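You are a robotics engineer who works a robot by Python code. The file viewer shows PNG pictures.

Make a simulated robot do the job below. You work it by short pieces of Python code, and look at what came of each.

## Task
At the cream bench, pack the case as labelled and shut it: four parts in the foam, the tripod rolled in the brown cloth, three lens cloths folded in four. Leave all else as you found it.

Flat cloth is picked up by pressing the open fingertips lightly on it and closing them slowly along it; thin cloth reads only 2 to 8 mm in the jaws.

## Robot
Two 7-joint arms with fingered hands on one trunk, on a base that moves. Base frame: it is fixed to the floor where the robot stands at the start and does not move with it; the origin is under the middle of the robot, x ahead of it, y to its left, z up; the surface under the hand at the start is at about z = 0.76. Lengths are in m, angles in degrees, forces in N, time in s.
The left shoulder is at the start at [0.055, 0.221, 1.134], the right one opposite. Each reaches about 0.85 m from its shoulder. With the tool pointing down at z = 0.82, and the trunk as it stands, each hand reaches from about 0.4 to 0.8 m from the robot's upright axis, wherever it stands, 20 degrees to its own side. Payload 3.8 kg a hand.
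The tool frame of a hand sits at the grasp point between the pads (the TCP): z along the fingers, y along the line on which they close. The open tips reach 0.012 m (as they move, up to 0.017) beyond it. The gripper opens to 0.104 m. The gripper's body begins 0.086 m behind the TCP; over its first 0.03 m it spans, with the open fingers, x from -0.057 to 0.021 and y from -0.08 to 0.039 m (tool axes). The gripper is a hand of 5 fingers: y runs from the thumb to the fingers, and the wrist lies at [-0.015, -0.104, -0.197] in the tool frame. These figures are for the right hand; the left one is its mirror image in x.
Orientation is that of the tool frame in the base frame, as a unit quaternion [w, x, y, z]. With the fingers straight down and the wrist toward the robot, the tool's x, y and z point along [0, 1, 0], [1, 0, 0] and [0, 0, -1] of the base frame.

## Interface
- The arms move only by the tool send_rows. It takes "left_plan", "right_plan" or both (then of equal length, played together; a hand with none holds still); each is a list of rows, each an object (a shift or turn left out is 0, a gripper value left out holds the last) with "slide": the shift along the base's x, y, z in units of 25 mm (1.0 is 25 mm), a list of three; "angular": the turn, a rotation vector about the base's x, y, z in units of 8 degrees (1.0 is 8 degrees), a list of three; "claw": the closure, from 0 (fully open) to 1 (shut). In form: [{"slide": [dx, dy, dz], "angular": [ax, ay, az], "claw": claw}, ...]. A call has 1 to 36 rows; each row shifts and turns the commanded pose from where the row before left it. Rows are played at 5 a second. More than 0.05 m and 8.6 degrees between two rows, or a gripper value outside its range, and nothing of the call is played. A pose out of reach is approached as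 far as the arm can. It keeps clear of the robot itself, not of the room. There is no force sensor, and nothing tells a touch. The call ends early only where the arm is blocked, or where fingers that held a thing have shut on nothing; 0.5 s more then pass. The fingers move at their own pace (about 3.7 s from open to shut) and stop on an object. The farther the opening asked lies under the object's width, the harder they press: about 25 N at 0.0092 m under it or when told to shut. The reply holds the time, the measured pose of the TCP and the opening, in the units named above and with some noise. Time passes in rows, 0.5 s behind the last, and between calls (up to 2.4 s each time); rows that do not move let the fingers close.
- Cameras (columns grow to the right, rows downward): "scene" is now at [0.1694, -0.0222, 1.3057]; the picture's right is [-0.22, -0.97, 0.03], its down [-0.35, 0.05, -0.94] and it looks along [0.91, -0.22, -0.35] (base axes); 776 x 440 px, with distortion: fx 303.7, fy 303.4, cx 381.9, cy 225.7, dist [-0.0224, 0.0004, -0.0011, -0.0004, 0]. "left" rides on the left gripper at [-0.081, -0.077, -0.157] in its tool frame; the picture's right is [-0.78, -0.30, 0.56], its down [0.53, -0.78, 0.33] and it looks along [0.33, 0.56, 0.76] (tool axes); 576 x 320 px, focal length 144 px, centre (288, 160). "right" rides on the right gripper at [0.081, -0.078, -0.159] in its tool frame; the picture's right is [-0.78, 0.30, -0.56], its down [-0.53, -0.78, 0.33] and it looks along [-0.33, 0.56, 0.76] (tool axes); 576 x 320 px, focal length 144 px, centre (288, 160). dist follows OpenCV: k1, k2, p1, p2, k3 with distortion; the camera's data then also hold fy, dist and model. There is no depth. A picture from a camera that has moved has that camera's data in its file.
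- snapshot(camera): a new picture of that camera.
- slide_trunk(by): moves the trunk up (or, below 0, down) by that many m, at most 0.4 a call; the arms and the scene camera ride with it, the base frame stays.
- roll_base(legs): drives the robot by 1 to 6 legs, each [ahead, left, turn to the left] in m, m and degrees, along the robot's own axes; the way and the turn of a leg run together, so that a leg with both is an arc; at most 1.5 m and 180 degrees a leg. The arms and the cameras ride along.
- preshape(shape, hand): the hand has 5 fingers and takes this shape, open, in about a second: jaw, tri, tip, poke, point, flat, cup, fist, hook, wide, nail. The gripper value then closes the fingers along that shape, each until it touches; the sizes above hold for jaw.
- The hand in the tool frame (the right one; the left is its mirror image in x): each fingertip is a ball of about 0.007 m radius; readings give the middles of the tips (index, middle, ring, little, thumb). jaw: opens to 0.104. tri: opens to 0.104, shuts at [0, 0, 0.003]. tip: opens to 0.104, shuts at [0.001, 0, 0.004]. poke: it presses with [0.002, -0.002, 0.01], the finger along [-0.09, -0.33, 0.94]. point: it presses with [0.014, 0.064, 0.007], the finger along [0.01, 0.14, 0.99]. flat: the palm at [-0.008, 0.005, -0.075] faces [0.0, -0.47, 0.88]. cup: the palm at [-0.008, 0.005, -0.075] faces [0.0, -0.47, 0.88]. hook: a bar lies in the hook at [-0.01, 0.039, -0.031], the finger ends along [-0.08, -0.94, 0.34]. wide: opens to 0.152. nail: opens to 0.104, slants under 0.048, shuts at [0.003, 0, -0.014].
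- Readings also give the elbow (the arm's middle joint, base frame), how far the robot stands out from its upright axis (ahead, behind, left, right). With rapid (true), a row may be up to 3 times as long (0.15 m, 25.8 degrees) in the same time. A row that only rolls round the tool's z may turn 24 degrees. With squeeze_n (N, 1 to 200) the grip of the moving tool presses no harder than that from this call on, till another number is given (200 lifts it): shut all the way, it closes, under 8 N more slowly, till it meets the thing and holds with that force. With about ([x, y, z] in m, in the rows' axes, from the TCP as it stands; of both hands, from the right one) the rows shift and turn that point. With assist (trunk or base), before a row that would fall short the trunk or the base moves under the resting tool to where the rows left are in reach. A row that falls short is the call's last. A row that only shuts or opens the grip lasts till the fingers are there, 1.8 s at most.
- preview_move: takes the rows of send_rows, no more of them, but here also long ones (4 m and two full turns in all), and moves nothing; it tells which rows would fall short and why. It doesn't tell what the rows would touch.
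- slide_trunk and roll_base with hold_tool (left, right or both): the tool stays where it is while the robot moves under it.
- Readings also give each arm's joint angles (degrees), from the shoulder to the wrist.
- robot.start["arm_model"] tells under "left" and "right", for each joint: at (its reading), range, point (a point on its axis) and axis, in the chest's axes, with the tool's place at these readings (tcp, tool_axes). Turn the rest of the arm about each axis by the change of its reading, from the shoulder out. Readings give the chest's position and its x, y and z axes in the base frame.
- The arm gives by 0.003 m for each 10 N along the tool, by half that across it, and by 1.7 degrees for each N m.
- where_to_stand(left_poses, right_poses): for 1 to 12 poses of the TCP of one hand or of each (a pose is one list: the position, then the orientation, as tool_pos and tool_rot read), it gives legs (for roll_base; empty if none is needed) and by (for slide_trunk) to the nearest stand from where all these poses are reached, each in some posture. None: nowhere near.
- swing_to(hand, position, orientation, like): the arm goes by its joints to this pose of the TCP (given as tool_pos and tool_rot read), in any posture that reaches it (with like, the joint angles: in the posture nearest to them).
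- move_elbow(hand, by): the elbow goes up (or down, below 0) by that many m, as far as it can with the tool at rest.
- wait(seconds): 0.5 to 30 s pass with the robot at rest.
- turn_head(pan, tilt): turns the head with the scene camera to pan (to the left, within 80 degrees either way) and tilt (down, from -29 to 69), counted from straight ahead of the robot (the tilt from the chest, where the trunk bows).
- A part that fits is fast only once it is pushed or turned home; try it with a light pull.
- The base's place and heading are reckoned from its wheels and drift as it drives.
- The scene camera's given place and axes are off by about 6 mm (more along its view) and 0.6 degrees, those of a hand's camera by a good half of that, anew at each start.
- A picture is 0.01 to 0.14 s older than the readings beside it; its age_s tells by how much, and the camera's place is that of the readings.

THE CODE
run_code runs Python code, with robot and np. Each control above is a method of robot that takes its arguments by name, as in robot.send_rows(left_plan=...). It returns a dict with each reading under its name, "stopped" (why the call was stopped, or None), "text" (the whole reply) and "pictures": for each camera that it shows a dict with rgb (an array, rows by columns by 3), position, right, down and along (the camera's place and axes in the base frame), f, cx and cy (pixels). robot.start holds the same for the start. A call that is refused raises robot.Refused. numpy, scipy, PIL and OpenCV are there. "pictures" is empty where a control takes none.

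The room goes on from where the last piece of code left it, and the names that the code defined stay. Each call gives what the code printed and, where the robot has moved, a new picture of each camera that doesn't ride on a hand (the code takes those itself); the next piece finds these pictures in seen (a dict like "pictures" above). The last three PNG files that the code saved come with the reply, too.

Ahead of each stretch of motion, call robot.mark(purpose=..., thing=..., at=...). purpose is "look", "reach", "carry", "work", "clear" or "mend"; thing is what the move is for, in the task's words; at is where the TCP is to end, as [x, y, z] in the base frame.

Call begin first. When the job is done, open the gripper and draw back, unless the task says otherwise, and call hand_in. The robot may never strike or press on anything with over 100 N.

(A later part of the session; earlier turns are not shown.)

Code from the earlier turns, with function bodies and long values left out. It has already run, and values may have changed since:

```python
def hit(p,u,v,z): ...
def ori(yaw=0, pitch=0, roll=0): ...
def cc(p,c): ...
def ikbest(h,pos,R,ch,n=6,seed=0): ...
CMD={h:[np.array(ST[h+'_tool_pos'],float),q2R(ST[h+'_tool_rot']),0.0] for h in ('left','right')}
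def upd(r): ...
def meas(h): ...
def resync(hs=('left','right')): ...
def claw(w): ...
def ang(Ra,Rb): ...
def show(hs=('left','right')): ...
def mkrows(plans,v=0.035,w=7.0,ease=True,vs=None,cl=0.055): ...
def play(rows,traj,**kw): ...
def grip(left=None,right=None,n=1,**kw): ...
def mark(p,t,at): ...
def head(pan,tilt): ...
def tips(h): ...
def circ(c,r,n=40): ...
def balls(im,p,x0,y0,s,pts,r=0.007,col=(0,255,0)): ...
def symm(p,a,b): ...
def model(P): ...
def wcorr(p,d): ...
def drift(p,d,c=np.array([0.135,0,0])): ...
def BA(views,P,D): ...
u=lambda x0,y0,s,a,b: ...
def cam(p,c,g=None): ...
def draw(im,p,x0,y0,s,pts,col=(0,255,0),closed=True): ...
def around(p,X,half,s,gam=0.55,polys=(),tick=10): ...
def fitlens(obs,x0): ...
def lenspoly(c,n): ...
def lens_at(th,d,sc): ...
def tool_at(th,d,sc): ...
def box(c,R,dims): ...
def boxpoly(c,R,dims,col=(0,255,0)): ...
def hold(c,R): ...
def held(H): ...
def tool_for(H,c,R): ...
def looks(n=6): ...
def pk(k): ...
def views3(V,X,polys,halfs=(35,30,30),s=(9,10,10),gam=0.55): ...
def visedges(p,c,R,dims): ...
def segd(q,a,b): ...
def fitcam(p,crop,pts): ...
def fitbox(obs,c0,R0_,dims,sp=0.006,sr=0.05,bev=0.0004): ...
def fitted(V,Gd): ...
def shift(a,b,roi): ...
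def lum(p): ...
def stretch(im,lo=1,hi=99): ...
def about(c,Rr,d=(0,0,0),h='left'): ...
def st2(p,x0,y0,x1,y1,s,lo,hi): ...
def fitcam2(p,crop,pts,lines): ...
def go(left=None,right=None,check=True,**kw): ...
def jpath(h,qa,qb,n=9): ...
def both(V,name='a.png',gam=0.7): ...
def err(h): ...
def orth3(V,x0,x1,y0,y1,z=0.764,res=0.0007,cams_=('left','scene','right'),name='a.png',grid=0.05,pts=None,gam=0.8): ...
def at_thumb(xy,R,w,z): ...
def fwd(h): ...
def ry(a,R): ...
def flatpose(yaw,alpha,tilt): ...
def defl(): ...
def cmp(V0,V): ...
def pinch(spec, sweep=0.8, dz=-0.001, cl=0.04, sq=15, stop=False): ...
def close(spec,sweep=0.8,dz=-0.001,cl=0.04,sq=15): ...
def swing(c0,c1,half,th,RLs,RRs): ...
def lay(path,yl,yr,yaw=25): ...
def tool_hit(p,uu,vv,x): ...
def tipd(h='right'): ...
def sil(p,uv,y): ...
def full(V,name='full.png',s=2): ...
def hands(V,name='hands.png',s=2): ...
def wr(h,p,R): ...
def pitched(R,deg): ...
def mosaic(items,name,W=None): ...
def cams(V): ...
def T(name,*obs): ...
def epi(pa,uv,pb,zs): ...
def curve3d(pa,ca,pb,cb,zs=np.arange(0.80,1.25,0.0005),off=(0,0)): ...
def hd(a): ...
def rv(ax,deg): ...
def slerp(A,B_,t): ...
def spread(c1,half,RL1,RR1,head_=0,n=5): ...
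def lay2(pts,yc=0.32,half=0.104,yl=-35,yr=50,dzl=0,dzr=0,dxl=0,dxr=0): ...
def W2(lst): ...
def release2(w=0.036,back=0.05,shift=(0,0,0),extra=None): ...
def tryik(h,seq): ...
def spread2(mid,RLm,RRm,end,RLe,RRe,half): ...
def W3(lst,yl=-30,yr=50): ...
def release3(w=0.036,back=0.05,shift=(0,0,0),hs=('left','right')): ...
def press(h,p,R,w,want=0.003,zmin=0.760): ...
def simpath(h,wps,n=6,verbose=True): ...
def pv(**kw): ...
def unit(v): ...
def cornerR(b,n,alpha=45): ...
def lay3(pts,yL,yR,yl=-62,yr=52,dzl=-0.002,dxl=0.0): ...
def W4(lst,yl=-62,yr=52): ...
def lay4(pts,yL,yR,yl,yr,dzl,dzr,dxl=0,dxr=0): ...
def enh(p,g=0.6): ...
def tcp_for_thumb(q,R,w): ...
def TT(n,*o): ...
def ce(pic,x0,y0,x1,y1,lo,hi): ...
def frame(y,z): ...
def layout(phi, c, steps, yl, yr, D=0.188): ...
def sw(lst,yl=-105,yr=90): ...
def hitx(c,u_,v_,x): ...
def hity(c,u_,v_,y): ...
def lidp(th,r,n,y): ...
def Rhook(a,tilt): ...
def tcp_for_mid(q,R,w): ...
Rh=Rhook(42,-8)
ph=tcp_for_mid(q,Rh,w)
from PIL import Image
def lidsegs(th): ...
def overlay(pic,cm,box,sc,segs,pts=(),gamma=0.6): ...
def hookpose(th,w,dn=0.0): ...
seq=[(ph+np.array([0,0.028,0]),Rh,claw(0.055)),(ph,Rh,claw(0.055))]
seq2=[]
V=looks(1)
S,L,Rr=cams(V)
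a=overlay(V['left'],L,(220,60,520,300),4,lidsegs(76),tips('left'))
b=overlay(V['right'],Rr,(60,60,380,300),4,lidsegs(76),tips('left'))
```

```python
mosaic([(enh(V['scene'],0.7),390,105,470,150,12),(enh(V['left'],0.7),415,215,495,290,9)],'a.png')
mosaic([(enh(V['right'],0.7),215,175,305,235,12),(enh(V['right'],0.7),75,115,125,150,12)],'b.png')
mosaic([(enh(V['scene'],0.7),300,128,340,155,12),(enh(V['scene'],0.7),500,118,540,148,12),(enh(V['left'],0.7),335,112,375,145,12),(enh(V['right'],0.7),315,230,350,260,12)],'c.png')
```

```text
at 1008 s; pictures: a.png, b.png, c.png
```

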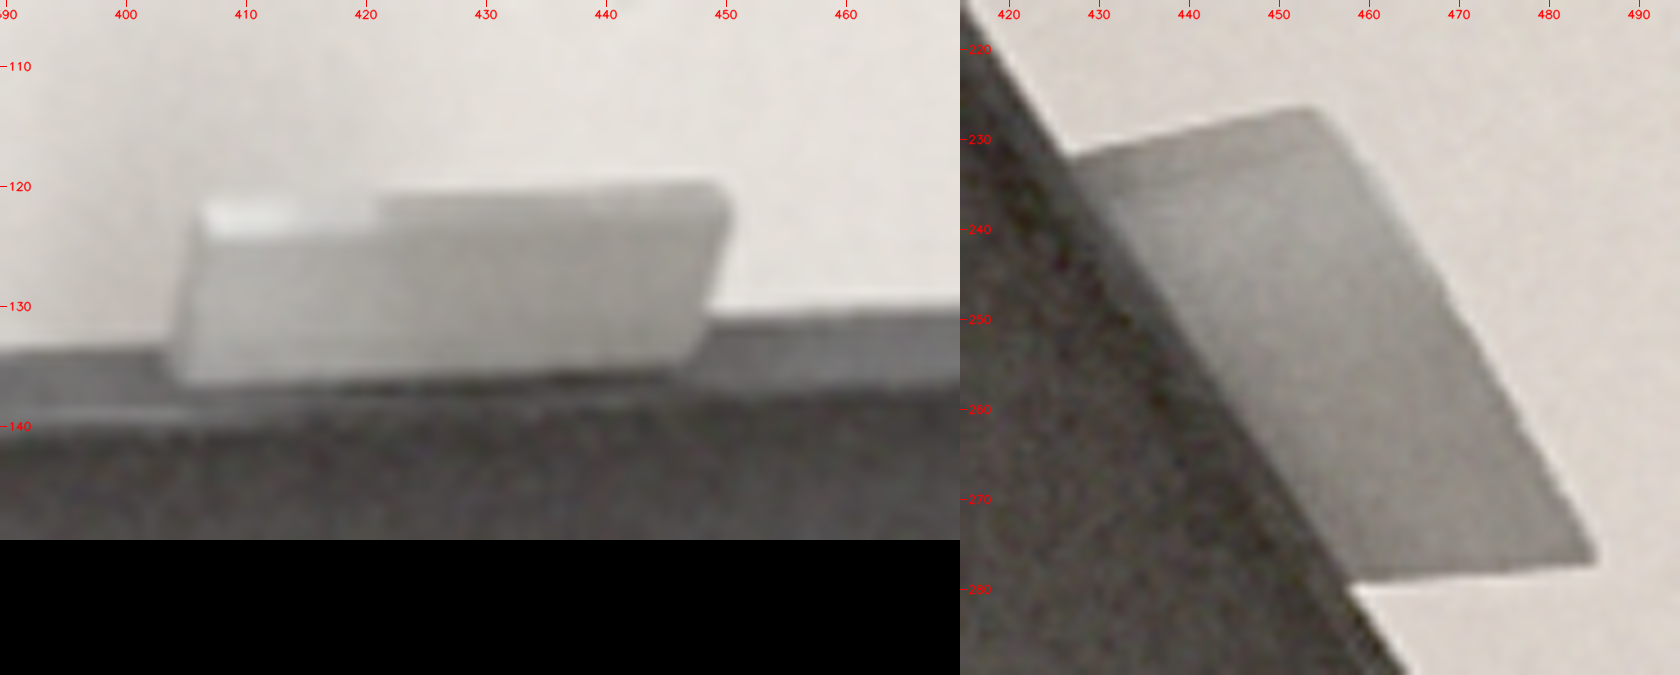

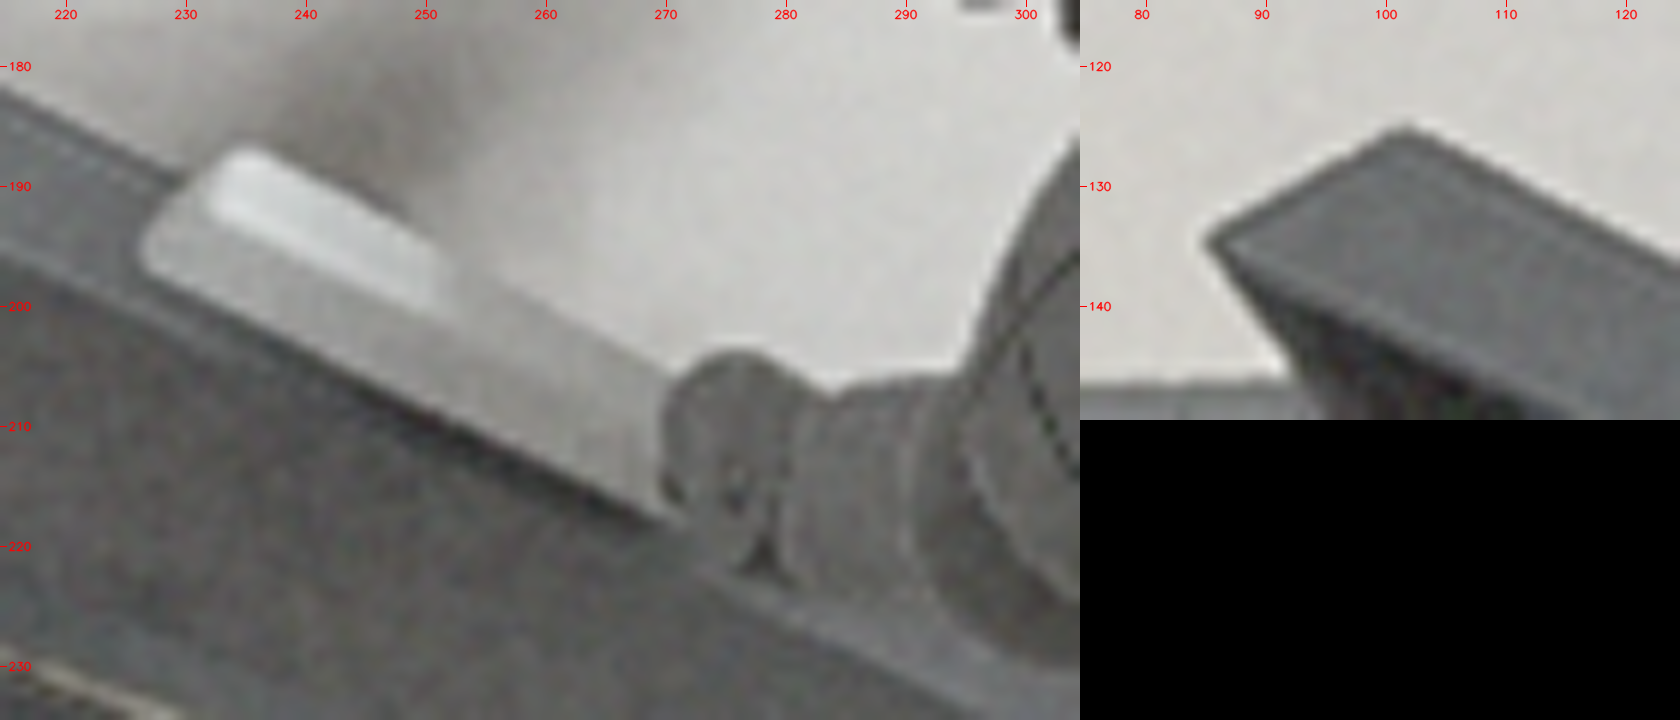

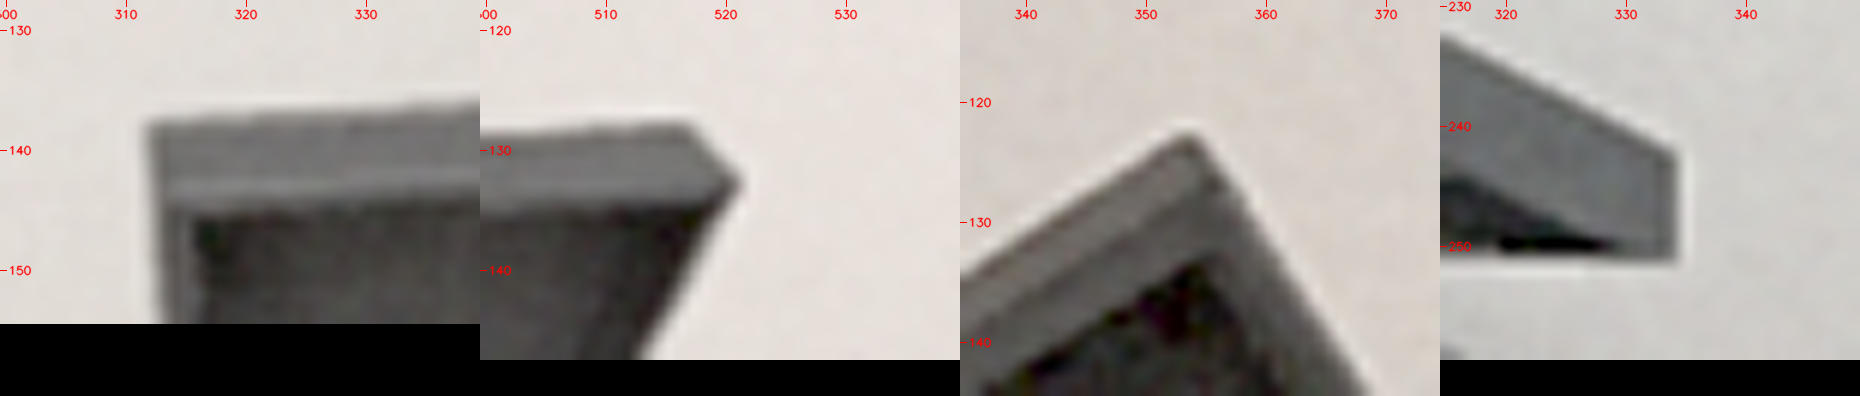

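```python
pts={}
pts['tab TL front']=T('tab TL front',(S,406.3,124.5),(L,457.8,230.5),(Rr,231.5,191.8))
pts['tab TL back']=T('tab TL back',(S,406.0,121.0),(L,453.5,226.2),(Rr,235.0,186.3))
pts['tab BL front']=T('tab BL front',(S,404.5,136.7),(Rr,226.0,196.8))
pts['tab TR front']=T('tab TR front',(S,450.8,122.2),(L,485.5,277.2))
pts['lid TL front']=T('lid TL front',(S,312.3,143.5),(L,356.3,126),(Rr,85,134.5))
pts['lid TL back']=T('lid TL back',(S,311.7,137.6),(L,353.5,122.2),(Rr,101.5,124.8))
pts['lid TR front']=T('lid TR front',(S,521.3,132.7),(Rr,334.2,251.2))
pts['lid TR back']=T('lid TR back',(S,516.8,127.6),(Rr,334.2,242.3))
def lidco(p,th):
    d=np.array(p)-lidp(th,0,0,p[1]); tt=np.radians(th)
    return np.array([d@np.array([-np.cos(tt),0,np.sin(tt)]),d@np.array([np.sin(tt),0,np.cos(tt)]),p[1]])
for k,p in pts.items():
    if p is not None: print(k,lidco(p,72.5))
```

```text
tab TL front [ 0.7571 -0.0216  1.1301] [[-1.1, -1.1], [1.4, 5.1], [0.1, -1.8]]
tab TL back [ 0.7651 -0.0231  1.1334] [[-1.3, -0.6], [1.2, 3.6], [0.6, -1.0]]
tab BL front [ 0.7616 -0.0234  1.1046] [[-0.2, -0.1], [0.2, 0.2]]
tab TR front [ 0.7603 -0.1114  1.1322] [[-0.9, -1.8], [-0.3, 3.2]]
lid TL front [0.7564 0.1468 1.1012] [[-0.9, 0.2], [1.1, 2.8], [-0.4, -1.4]]
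lid TL back [0.7734 0.1467 1.1066] [[-1.3, 0.0], [1.0, 2.4], [0.0, -0.6]]
lid TR front [ 0.7631 -0.281   1.1017] [[-0.4, 0.3], [0.4, 0.1]]
lid TR back [ 0.779  -0.2793  1.1078] [[-0.4, 0.3], [0.5, 0.1]]
tab TL front [ 0.2979  0.0101 -0.0216]
tab TL back [ 0.2986  0.0187 -0.0231]
tab BL front [ 0.2722  0.0067 -0.0234]
tab TR front [ 0.2995  0.0121 -0.1114]
lid TL front [0.2695 0.004  0.1468]
lid TL back [0.2695 0.0217 0.1467]
lid TR front [ 0.2705  0.0024 -0.281 ]
lid TR back [ 0.2715  0.0194 -0.2793]
at 1008 s; pictures: none, as the robot has not moved
```

```python
def tabpose(th,w,pitch=None,n=0.0,r=0.288):
    if pitch is None: pitch=np.interp(th,[0,72.5],[60,25])
    R=ori(0,pitch)
    return tcp_for_thumb(lidp(th,r,n,-0.062),R,w),R
pg,Rg=tabpose(72.5,0.014,n=-0.001)
print(pg)
down=[(pg-Rg[:,2]*0.035+np.array([0,0,0.004]),Rg,claw(0.038)),(pg,Rg,claw(0.024)),(pg,Rg,claw(0.014))]
arc=[]
for th in (66,58,50,42,34,26,18,10,5,0):
    w_=np.interp(th,[0,72.5],[0.018,0.014]); p,R=tabpose(th,w_); arc.append((p,R,claw(w_)))
print(down[0][0],CMD['right'][0])
print(pv(right=down+arc,v=0.02))
try:
    print(simpath('right',[(a[0],a[1]) for a in down+arc]))
except Exception as e: print(e)
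print(wr('right',arc[-1][0],arc[-1][1]))
```

```text
[ 0.7622 -0.062   1.1262]
[ 0.7474 -0.062   1.1619] [ 0.755 -0.07   1.19 ]
every row is in reach
right 
[ 0.747 -0.062  1.162] [103.  52. -68.  89.  55. -64.  38.] 0.0 elb [ 0.32 -0.23  1.16]
[ 0.762 -0.062  1.126] [ 99.  52. -69.  88.  52. -60.  39.] 0.0 elb [ 0.32 -0.23  1.14]
[ 0.762 -0.062  1.126] [ 99.  52. -69.  88.  52. -60.  39.] 0.0 elb [ 0.32 -0.23  1.14]
[ 0.732 -0.062  1.116] [ 96.  59. -69.  99.  48. -59.  46.] 0.0 elb [ 0.29 -0.26  1.14]
[ 0.696 -0.062  1.098] [ 92.  67. -69. 111.  41. -56.  55.] 0.0 elb [ 0.26 -0.28  1.13]
[ 0.663 -0.062  1.075] [ 87.  74. -70. 122.  31. -54.  65.] 0.0 elb [ 0.22 -0.3   1.12]
[ 0.634 -0.062  1.048] [ 82.  81. -72. 130.  18. -51.  76.] 0.0 elb [ 0.19 -0.31  1.12]
[ 0.608 -0.062  1.017] [ 76.  85. -76. 136.   1. -50.  89.] 0.0 elb [ 0.17 -0.31  1.12]
[ 0.587 -0.062  0.983] [ 70.  88. -81. 138. -18. -52. 101.] 0.0 elb [ 0.15 -0.31  1.12]
[ 0.572 -0.062  0.946] [ 64.  87. -86. 137. -37. -57. 112.] 0.0 elb [ 0.16 -0.31  1.11]
[ 0.561 -0.062  0.908] [ 58.  83. -91. 133. -51. -62. 120.] 0.0 elb [ 0.16 -0.31  1.09]
[ 0.557 -0.062  0.884] [ 55.  80. -93. 128. -59. -66. 125.] 0.0 elb [ 0.17 -0.3   1.08]
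[ 0.555 -0.062  0.859] [ 53.  76. -95. 123. -65. -70. 128.] 0.0 elb [ 0.18 -0.3   1.06]
None
[ 0.3329 -0.077   0.8672]
at 1008 s; pictures: scene
```

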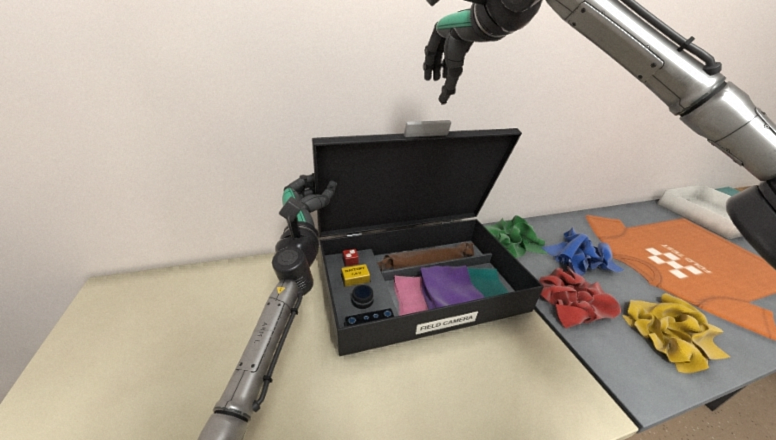

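```python
mark('reach','tab of the case lid',pg.tolist())
r=go(right=down,v=0.012,squeeze_n=10)
show(['left','right']); tp=tips('right'); print(np.array([lidco(t,72.5) for t in tp]))
V=looks(1); S,L,Rr=cams(V)
mosaic([(enh(V['scene'],0.7),380,70,490,160,8),(enh(V['left'],0.7),400,180,540,300,7)],'a.png')
mosaic([(enh(V['right'],0.7),180,110,400,280,6)],'b.png')
```

```text
t 1011.0 stopped None
left [0.8064 0.1221 1.008 ] err [ 0.2  1.8 -0.3] ang 0.5 open 0.0218 q [45.3, -16.7, -17.2, 61.2, -89.9, -11.6, 172.6] elb [0.3011, 0.3282, 0.9269]
right [ 0.7626 -0.0627  1.1272] err [ 0.4 -0.7  1. ] ang 1.0 open 0.0152 q [100.1, 51.4, -69.9, 86.8, 53.5, -60.5, 38.2] elb [0.3199, -0.2321, 1.148]
[[ 0.2922  0.0257 -0.057 ]
 [ 0.2919  0.0269 -0.0737]
 [ 0.2946  0.0251 -0.0899]
 [ 0.3075  0.024  -0.1052]
 [ 0.2916  0.0036 -0.063 ]]
at 1011 s; pictures: scene, a.png, b.png
```

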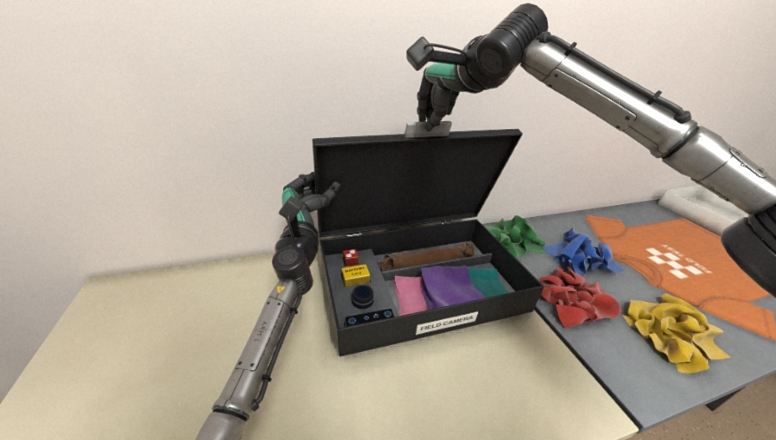

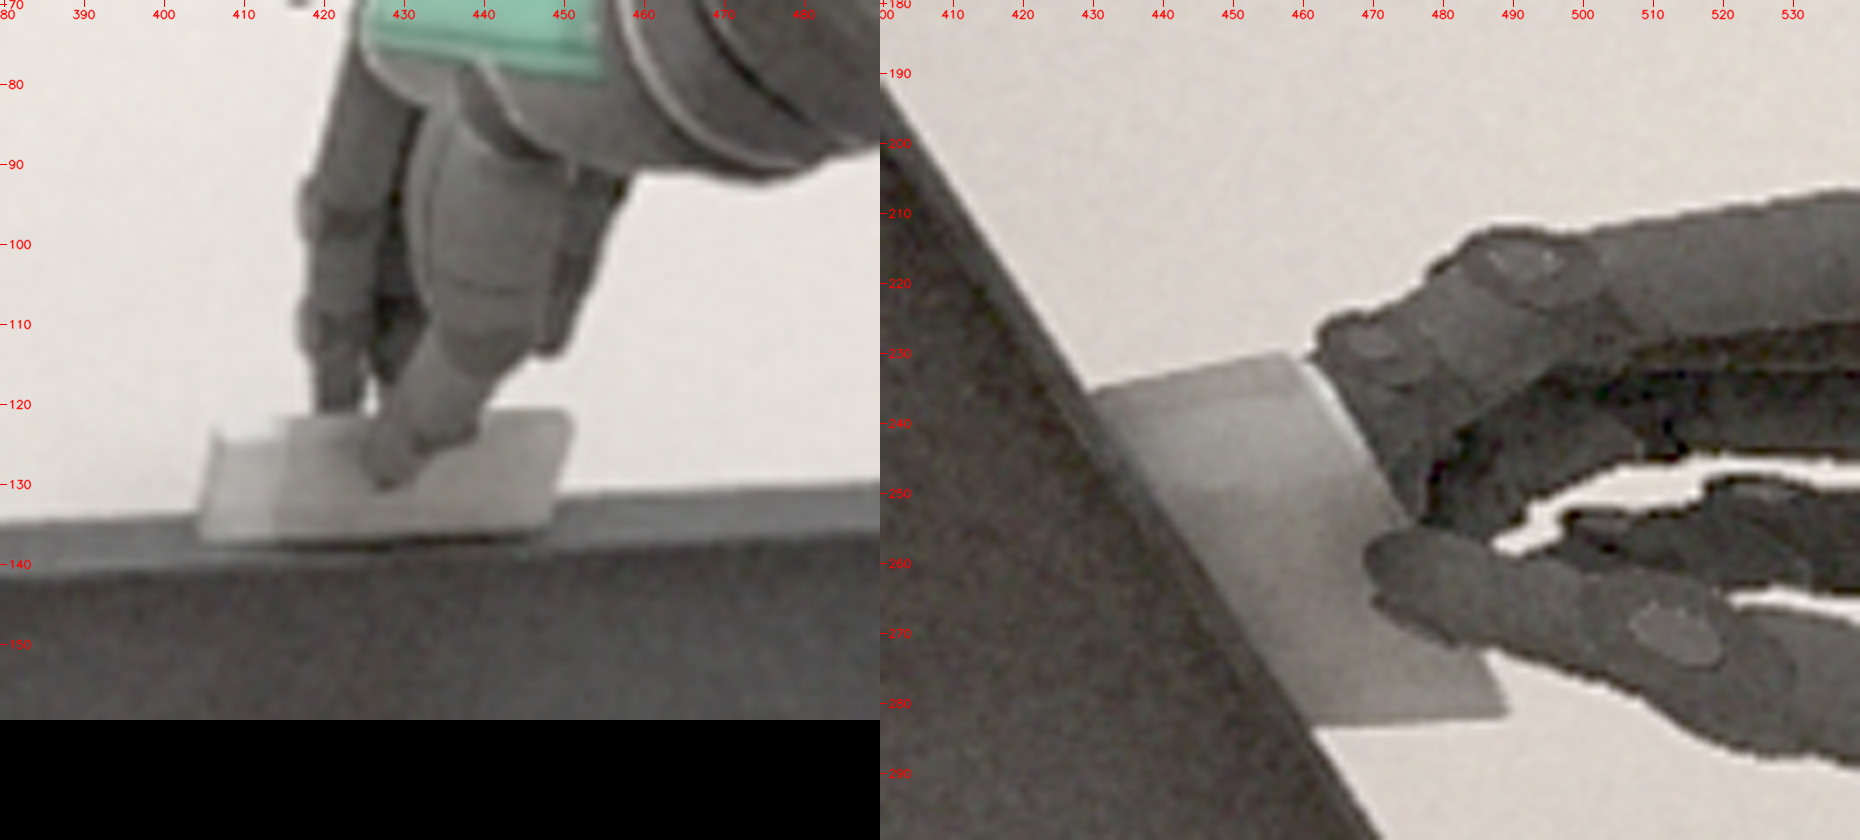

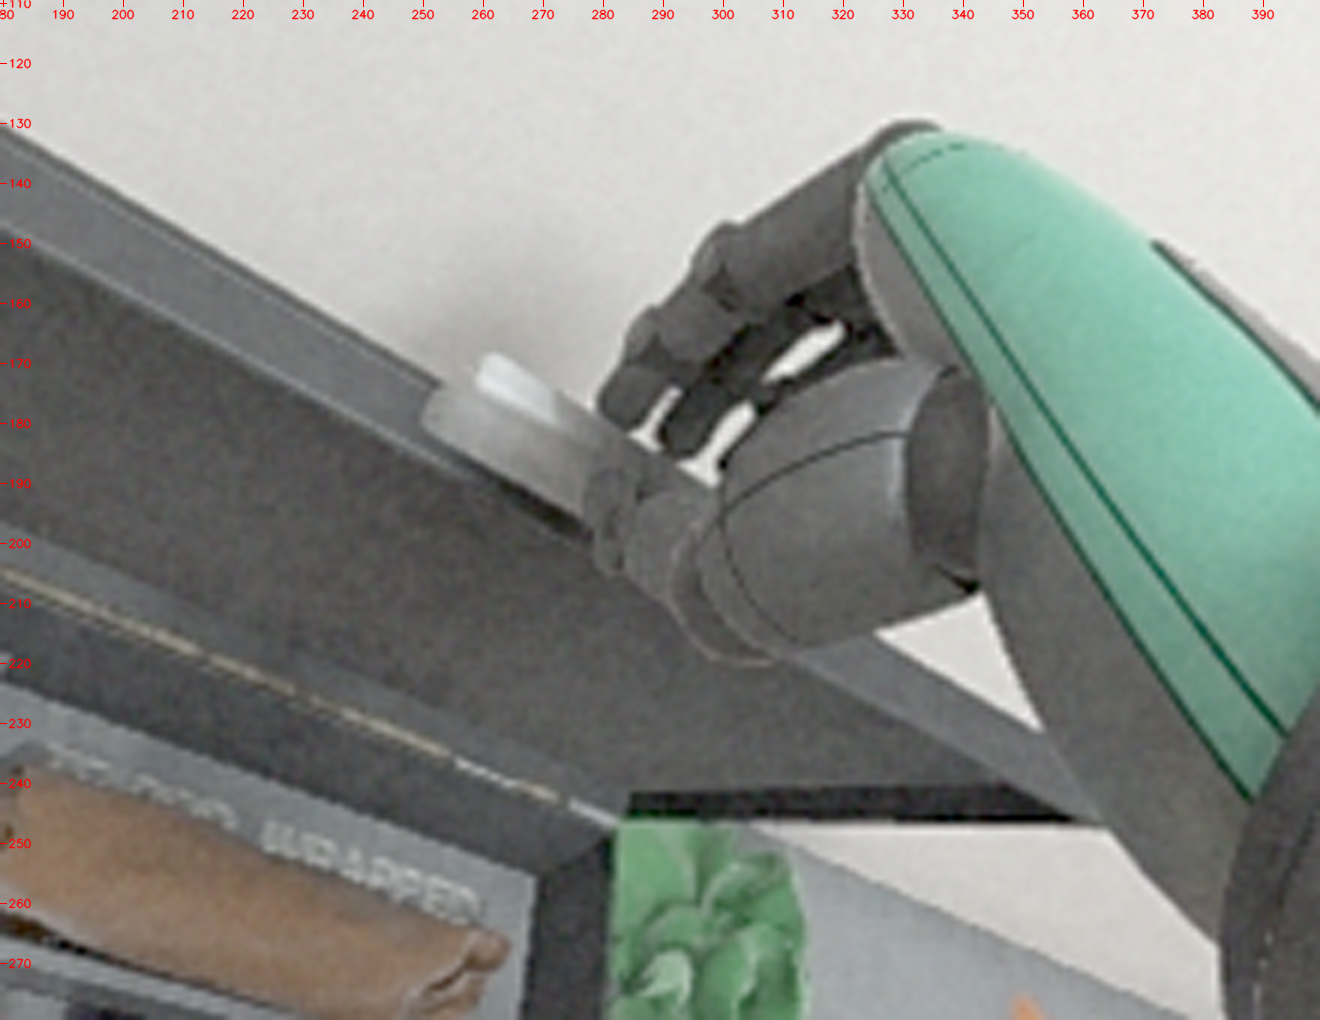

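```python
pg2,Rg=tabpose(72.5,0.014,n=-0.001,r=0.282)
pl,Rl=CMD['left'][0].copy(),CMD['left'][1].copy()
mark('reach','tab of the case lid',pg2.tolist())
r=go(right=[(pg2,Rg,claw(0.014))],v=0.004)
nn=np.array([np.sin(np.radians(73)),0,np.cos(np.radians(73))])
Lw=[(pl-0.009*nn,Rl,claw(0.058)),(pl-0.012*nn+np.array([-0.008,0.03,0]),Rl,claw(0.062)),(pl+np.array([-0.07,0.11,-0.005]),Rl,claw(0.062)),(np.array([0.62,0.36,0.97]),Rhook(30,0),claw(0.062))]
print(pv(left=Lw,v=0.03))
print(simpath('left',[(a[0],a[1]) for a in Lw]))
show(['right']); tp=tips('right'); print(np.array([lidco(t,72.5) for t in tp]))
V=looks(1); S,L,Rr=cams(V)
mosaic([(enh(V['scene'],0.7),380,70,490,160,8),(enh(V['left'],0.7),400,180,540,300,7)],'a.png')
```

```text
every row is in reach
left 
[0.798 0.12  1.006] [ 43. -18. -15.  64. -90. -10. 170.] 0.1337 elb [0.29 0.32 0.92]
[0.787 0.15  1.005] [ 39. -13. -18.  72. -70. -11. 154.] 0.0001 elb [0.28 0.35 0.9 ]
[0.736 0.23  1.003] [ 31.   8. -26.  93. -46. -19. 147.] 0.0001 elb [0.25 0.45 0.87]
[0.62 0.36 0.97] [ 11.  52. -20. 119. -17. -12. 155.] 0.0 elb [0.15 0.64 0.95]
None
t 1011.9 stopped None
right [ 0.764  -0.0619  1.1224] err [0.  0.1 1.9] ang 1.0 open 0.0133 q [99.6, 51.3, -70.0, 86.7, 53.2, -60.0, 38.4] elb [0.32, -0.232, 1.1459]
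[[ 0.2865  0.0277 -0.0562]
 [ 0.2866  0.0282 -0.0728]
 [ 0.2904  0.027  -0.0886]
 [ 0.3028  0.026  -0.1048]
 [ 0.2826 -0.0027 -0.0627]]
at 1012 s; pictures: scene, a.png
```

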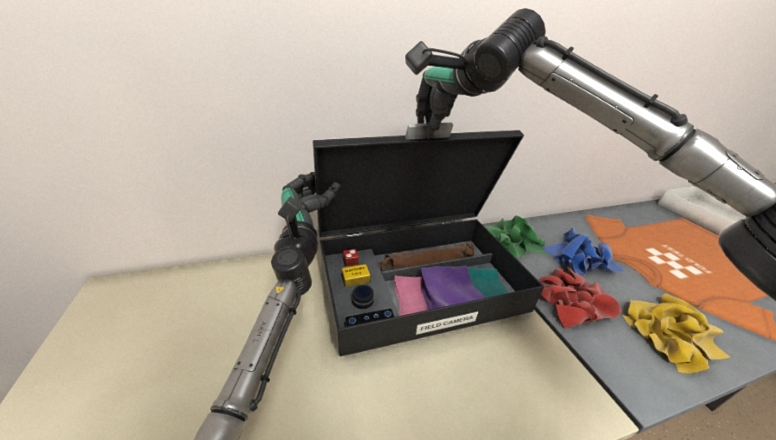

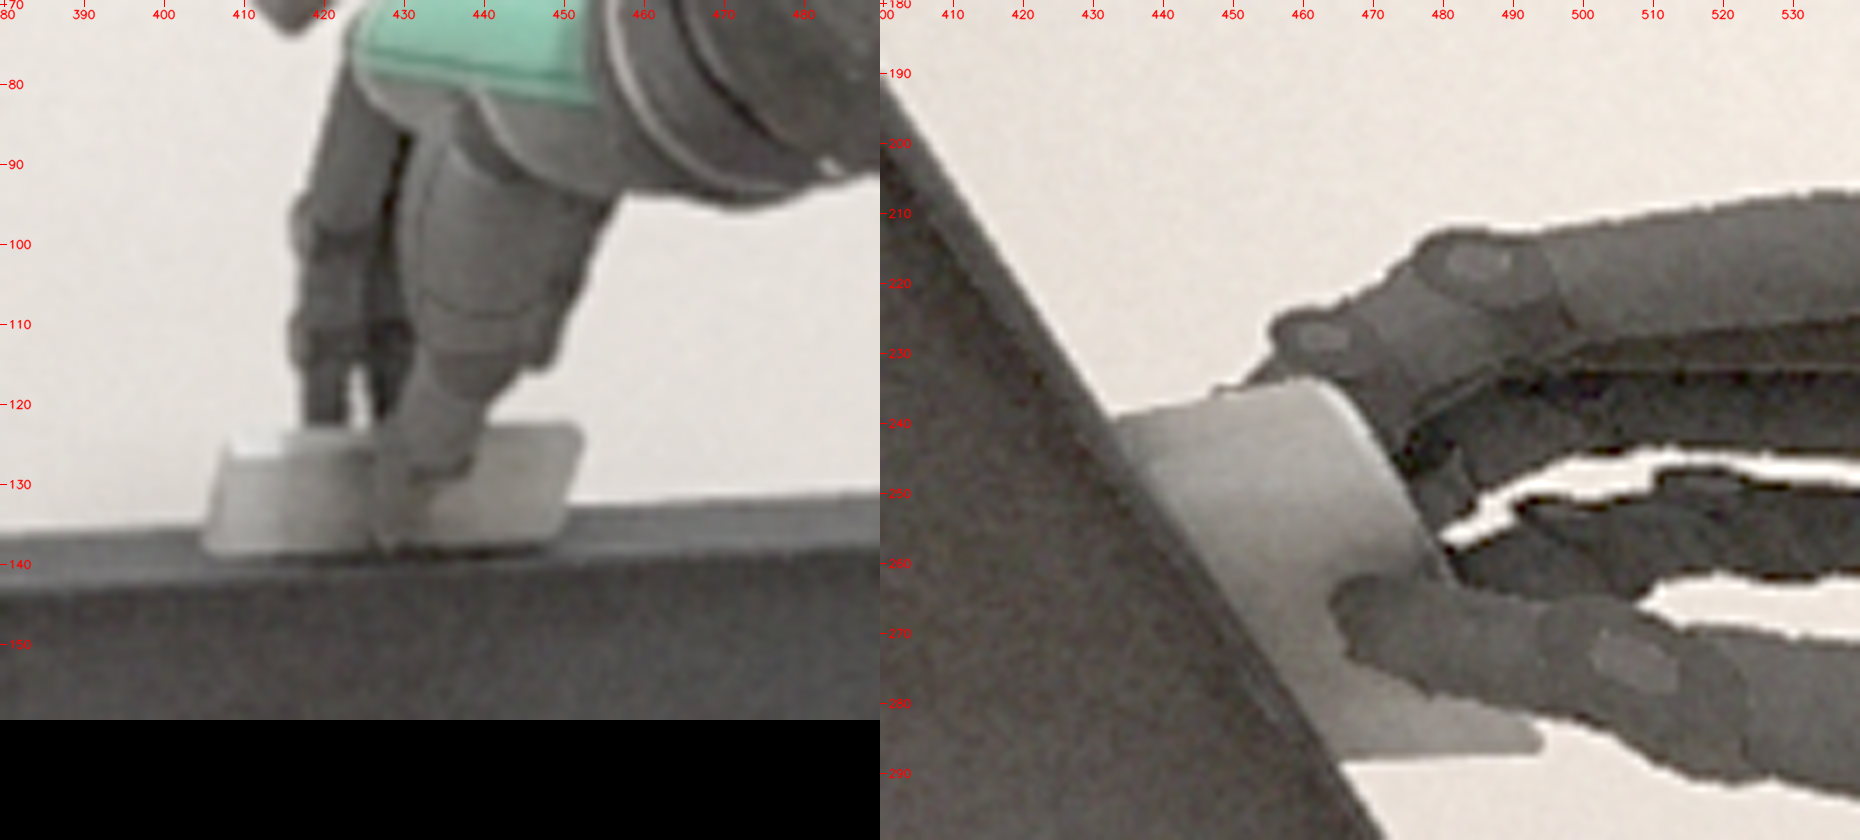

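```python
Lw=[(pl-0.009*nn+np.array([0,0.003,0]),Rl,claw(0.058)),(pl-0.012*nn+np.array([-0.008,0.032,0.002]),Rhook(40,7),claw(0.062)),(pl+np.array([-0.05,0.10,0.015]),Rhook(32,-5),claw(0.062))]
pk=np.array([0.64,0.37,1.0]); Rk=Rhook(22,-20)
ths=(66,58,50,42,34,26,20,14)
Rw=[(pg2,Rg,claw(0.014))]*3
for i,th in enumerate(ths):
    w_=np.interp(th,[0,72.5],[0.018,0.014]); p,R=tabpose(th,w_,n=0.0,r=np.interp(th,[50,72.5],[0.285,0.282])); Rw.append((p,R,claw(w_)))
    t=min(1,(i+1)/5); t=1-(1-t)**1.5
    Lw.append((Lw[2][0]+(pk-Lw[2][0])*t,slerp(Lw[2][1],Rk,t),claw(0.062)))
print(pv(left=Lw,right=Rw,v=0.02))
simpath('left',[(a[0],a[1]) for a in Lw[:8]])
for p,R,c in Lw[:4]:
    w_=0.104*(1-c)
    print('thumb',lidco(p+R@np.array([0,-(w_/2+0.0075),0.003]),72),'index',lidco(p+R@np.array([-0.006,(w_/2+0.0075),0.003]),72))
```

```text
every row is in reach
left 
[0.798 0.123 1.006] [ 42. -18. -15.  64. -90. -10. 169.] 0.1267 elb [0.29 0.32 0.92]
[0.787 0.152 1.007] [ 42.  -4. -27.  74. -49. -18. 147.] 0.0001 elb [0.3  0.39 0.91]
[0.756 0.22  1.023] [ 51.  26. -44.  93.   2. -30. 135.] 0.0001 elb [0.31 0.53 0.95]
[0.723 0.263 1.017] [ 50.  39. -45. 102.  14. -30. 134.] 0.0 elb [0.29 0.59 0.97]
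[0.694 0.3   1.011] [ 49.  51. -46. 109.  25. -27. 134.] 0.0 elb [0.26 0.63 0.99]
[0.669 0.332 1.006] [ 49.  61. -48. 112.  36. -22. 132.] 0.0 elb [0.23 0.67 1.02]
[0.65  0.357 1.002] [ 51.  69. -52. 115.  46. -18. 128.] 0.0 elb [0.21 0.69 1.05]
[0.64 0.37 1.  ] [ 54.  74. -55. 115.  54. -15. 123.] 0.0 elb [0.2  0.69 1.07]
thumb [ 0.1697 -0.0099  0.0966] index [0.1678 0.0456 0.1455]
thumb [ 0.1757 -0.0215  0.1252] index [0.17   0.0385 0.1747]
thumb [ 0.2073 -0.0456  0.1973] index [0.187  0.0176 0.2381]
thumb [ 0.2136 -0.0782  0.2415] index [ 0.1877 -0.015   0.279 ]
at 1012 s; pictures: scene
```

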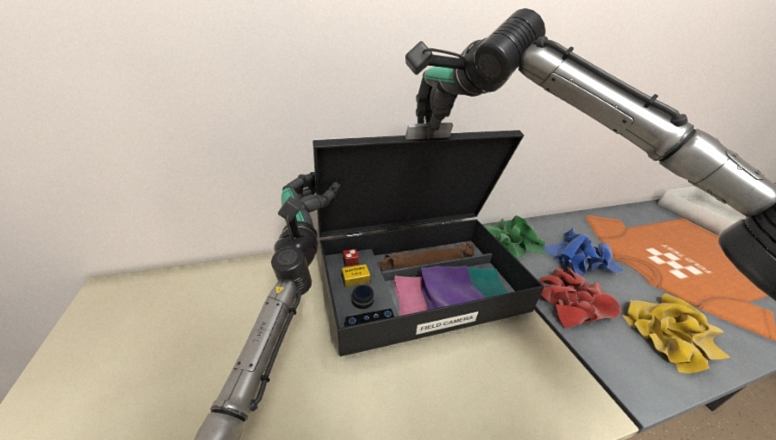

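```python
mark('clear','lid of the case',Lw[2][0].tolist())
r=go(left=Lw[:3],v=0.02)
show(['left','right'])
tl=tips('left'); print(tl[:,1].min())
V=looks(1); S,L,Rr=cams(V)
mosaic([(enh(V['scene'],0.7),240,60,560,280,4)],'a.png')
if r['stopped'] is None and tl[:,1].min()>0.17:
    mark('work','lid of the case',Rw[-1][0].tolist())
    r=go(left=Lw[3:],right=Rw[3:],v=0.018)
    show(['left','right']); tp=tips('right'); print(np.array([lidco(t,14) for t in tp]))
    V=looks(1); S,L,Rr=cams(V)
    hands(V); full(V)
```

```text
t 1015.0 stopped None
left [0.7557 0.2195 1.0216] err [-0.5 -0.8 -1.7] ang 0.3 open 0.062 q [52.2, 27.1, -45.7, 93.2, 0.1, -30.3, 137.9] elb [0.313, 0.535, 0.9519]
right [ 0.7644 -0.0626  1.1222] err [ 0.4 -0.6  1.7] ang 1.0 open 0.0125 q [99.5, 51.2, -70.0, 86.6, 53.1, -59.9, 38.5] elb [0.32, -0.232, 1.1459]
0.19608346172161684
t 1019.3 stopped None
left [0.639  0.3702 0.9984] err [-1.   0.2 -1.6] ang 0.3 open 0.062 q [55.0, 73.9, -57.0, 115.4, 52.3, -14.3, 124.8] elb [0.199, 0.6942, 1.0729]
right [ 0.568  -0.0623  0.9269] err [-0.5 -0.3  0.2] ang 0.6 open 0.0168 q [56.8, 85.1, -84.0, 135.0, -43.7, -58.2, 115.6] elb [0.1581, -0.311, 1.1001]
[[ 0.2729  0.0284 -0.0559]
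 [ 0.2729  0.0281 -0.0733]
 [ 0.2764  0.0309 -0.0885]
 [ 0.2868  0.0373 -0.1041]
 [ 0.2856 -0.     -0.0624]]
at 1019 s; pictures: scene, a.png, hands.png, full.png
```

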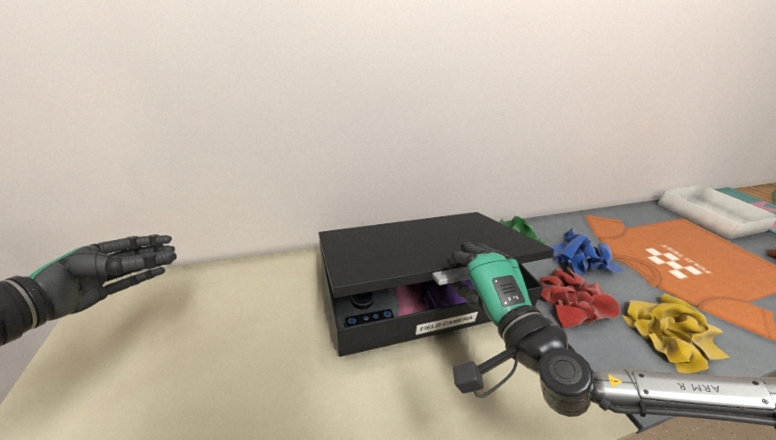

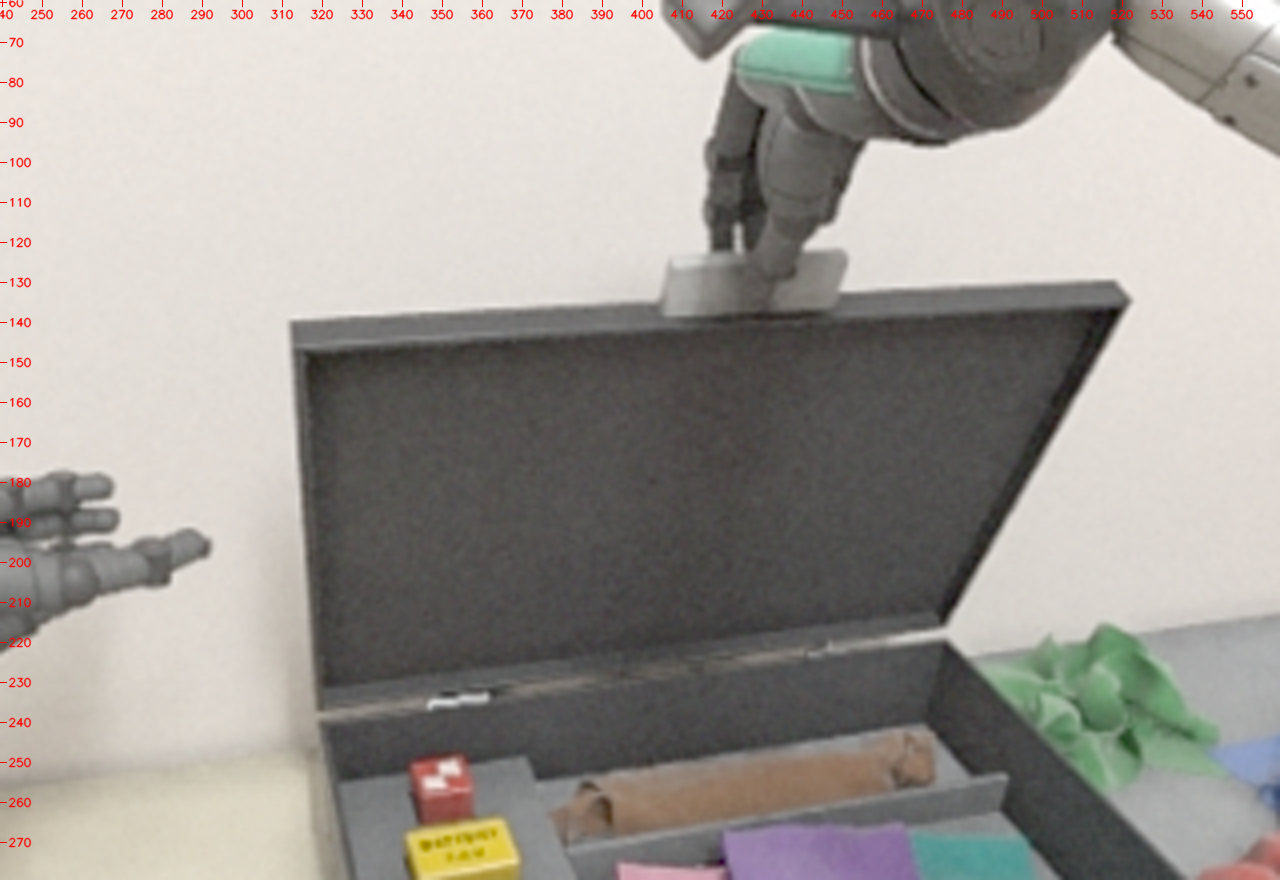

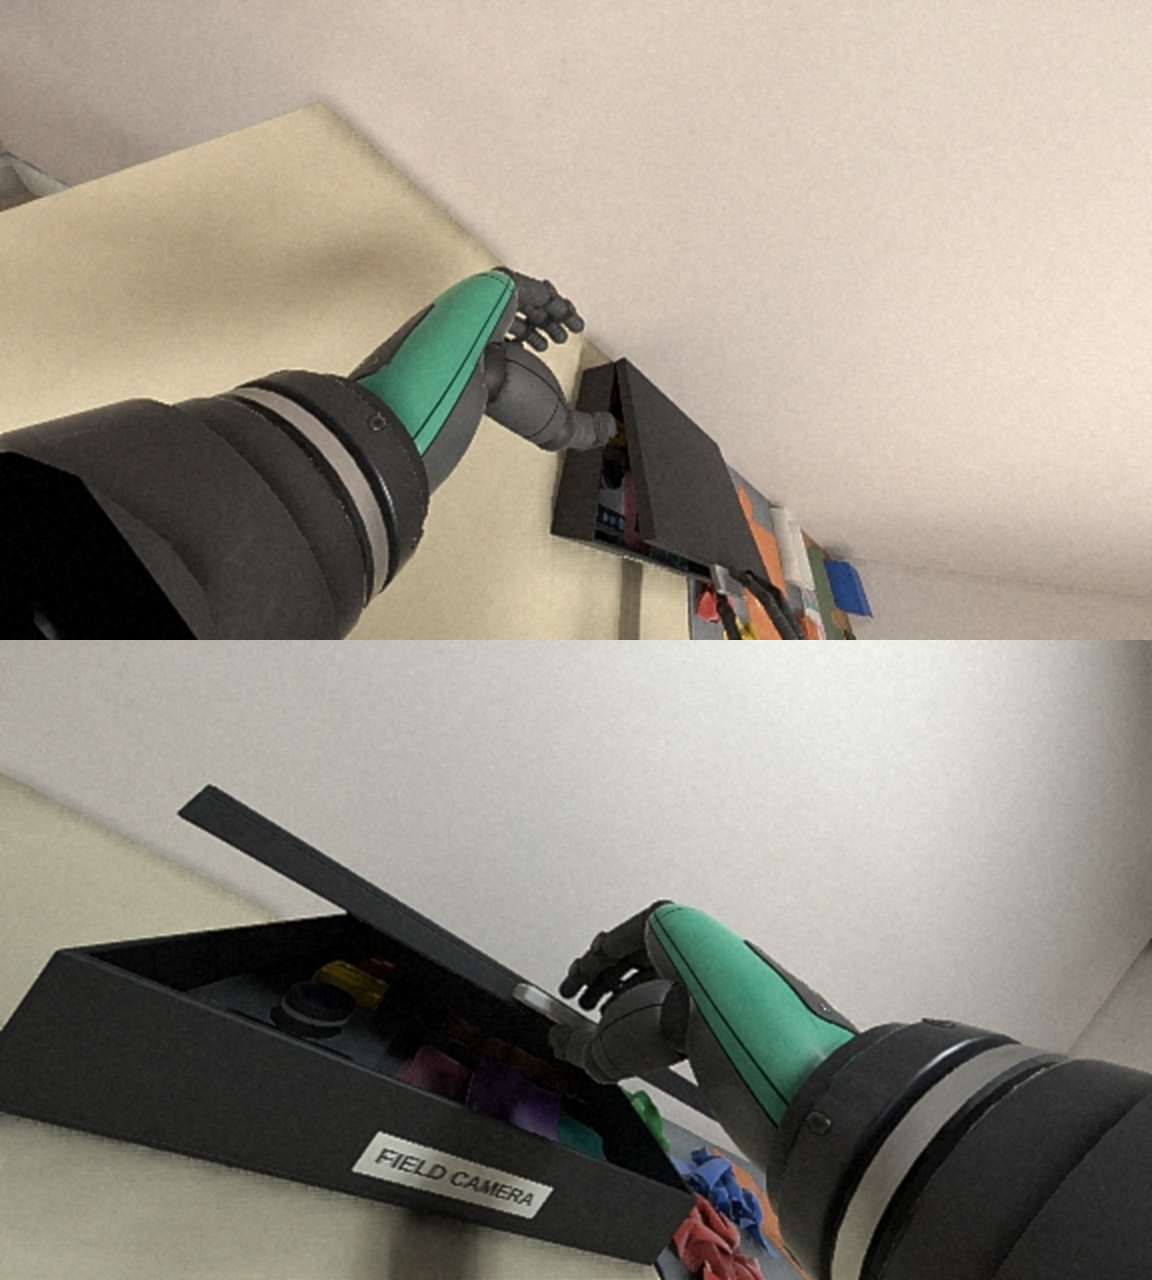

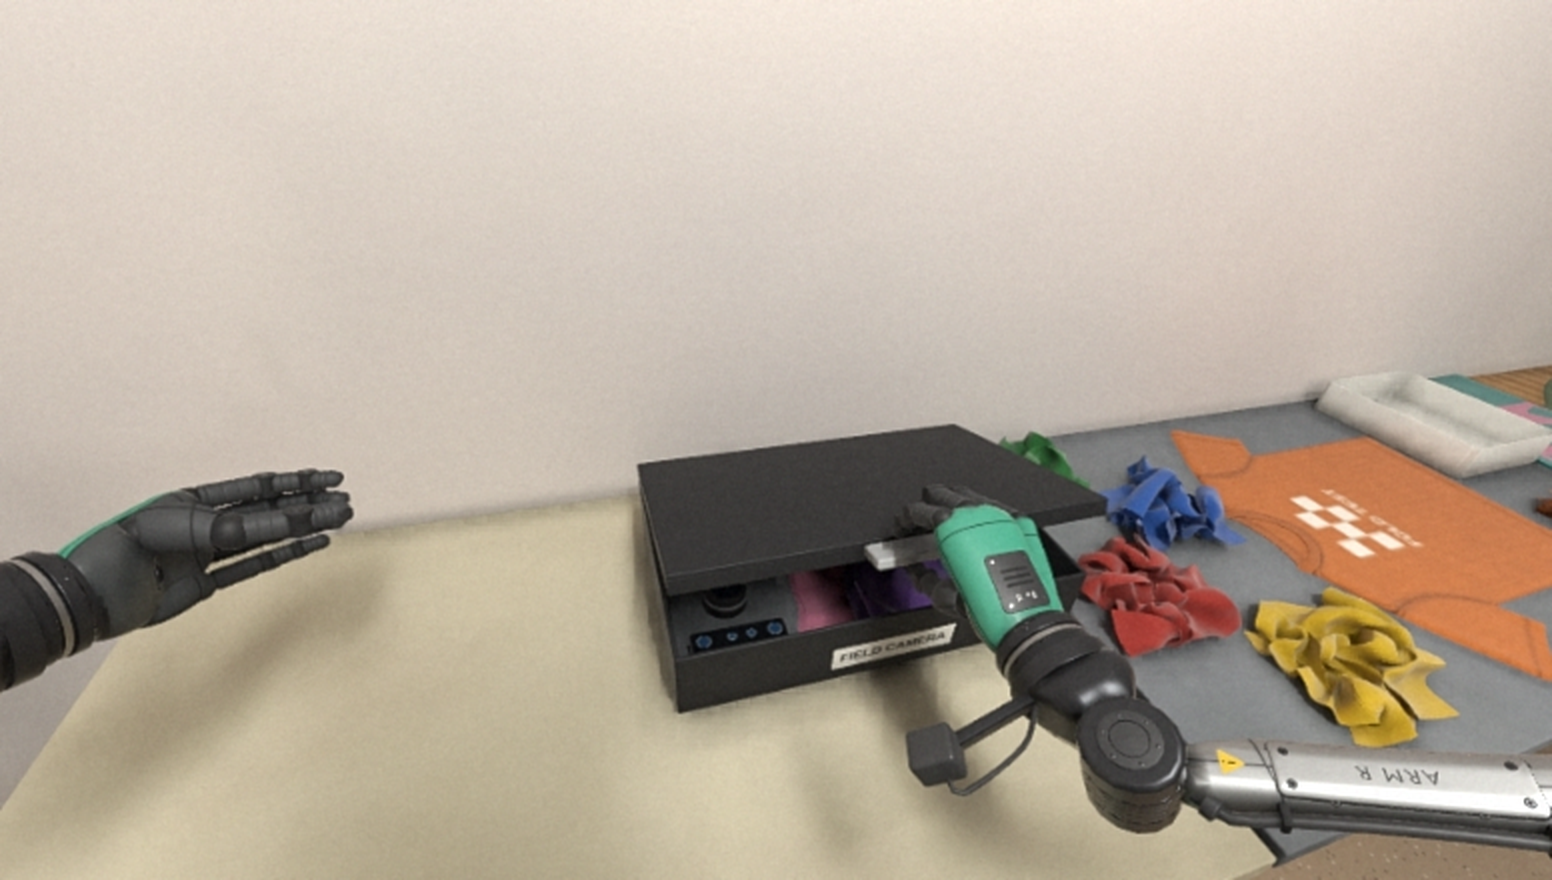

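```python
def casesegs():
    c=(255,0,255); a=lidp(0,0.271,-0.003,0.146); b=lidp(0,0.271,-0.003,-0.28)
    return [(a,b,c),(a,lidp(0,0,-0.003,0.146),c),(b,lidp(0,0,-0.003,-0.28),c)]
b=overlay(V['right'],Rr,(20,60,380,320),4,lidsegs(14)+casesegs(),tips('right'))
Image.fromarray(b).save('b.png')
mosaic([(enh(V['left'],0.6),330,255,410,320,12),(enh(V['right'],0.6),240,150,330,230,10)],'a.png')
for uv in [(31,155),(347,276)]:
    print(hit(Rr,*uv,0.84))
print(T('front-left top',(S,338.7,329.5),(Rr,31,155),(L,298.5,271)))
print(T('front-right top',(S,542.5,287),(Rr,347,276.5)))
```

```text
[0.558 0.14  0.84 ]
[ 0.5762 -0.2813  0.84  ]
front-left top [0.5615 0.1373 0.8456] [[0.5, 1.4], [13.9, -4.3], [-1.8, 1.0]]
[0.5615 0.1373 0.8456]
front-right top [ 0.5789 -0.2888  0.8363] [[-0.5, -0.4], [0.5, 0.7]]
[ 0.5789 -0.2888  0.8363]
at 1019 s; pictures: b.png, a.png
```

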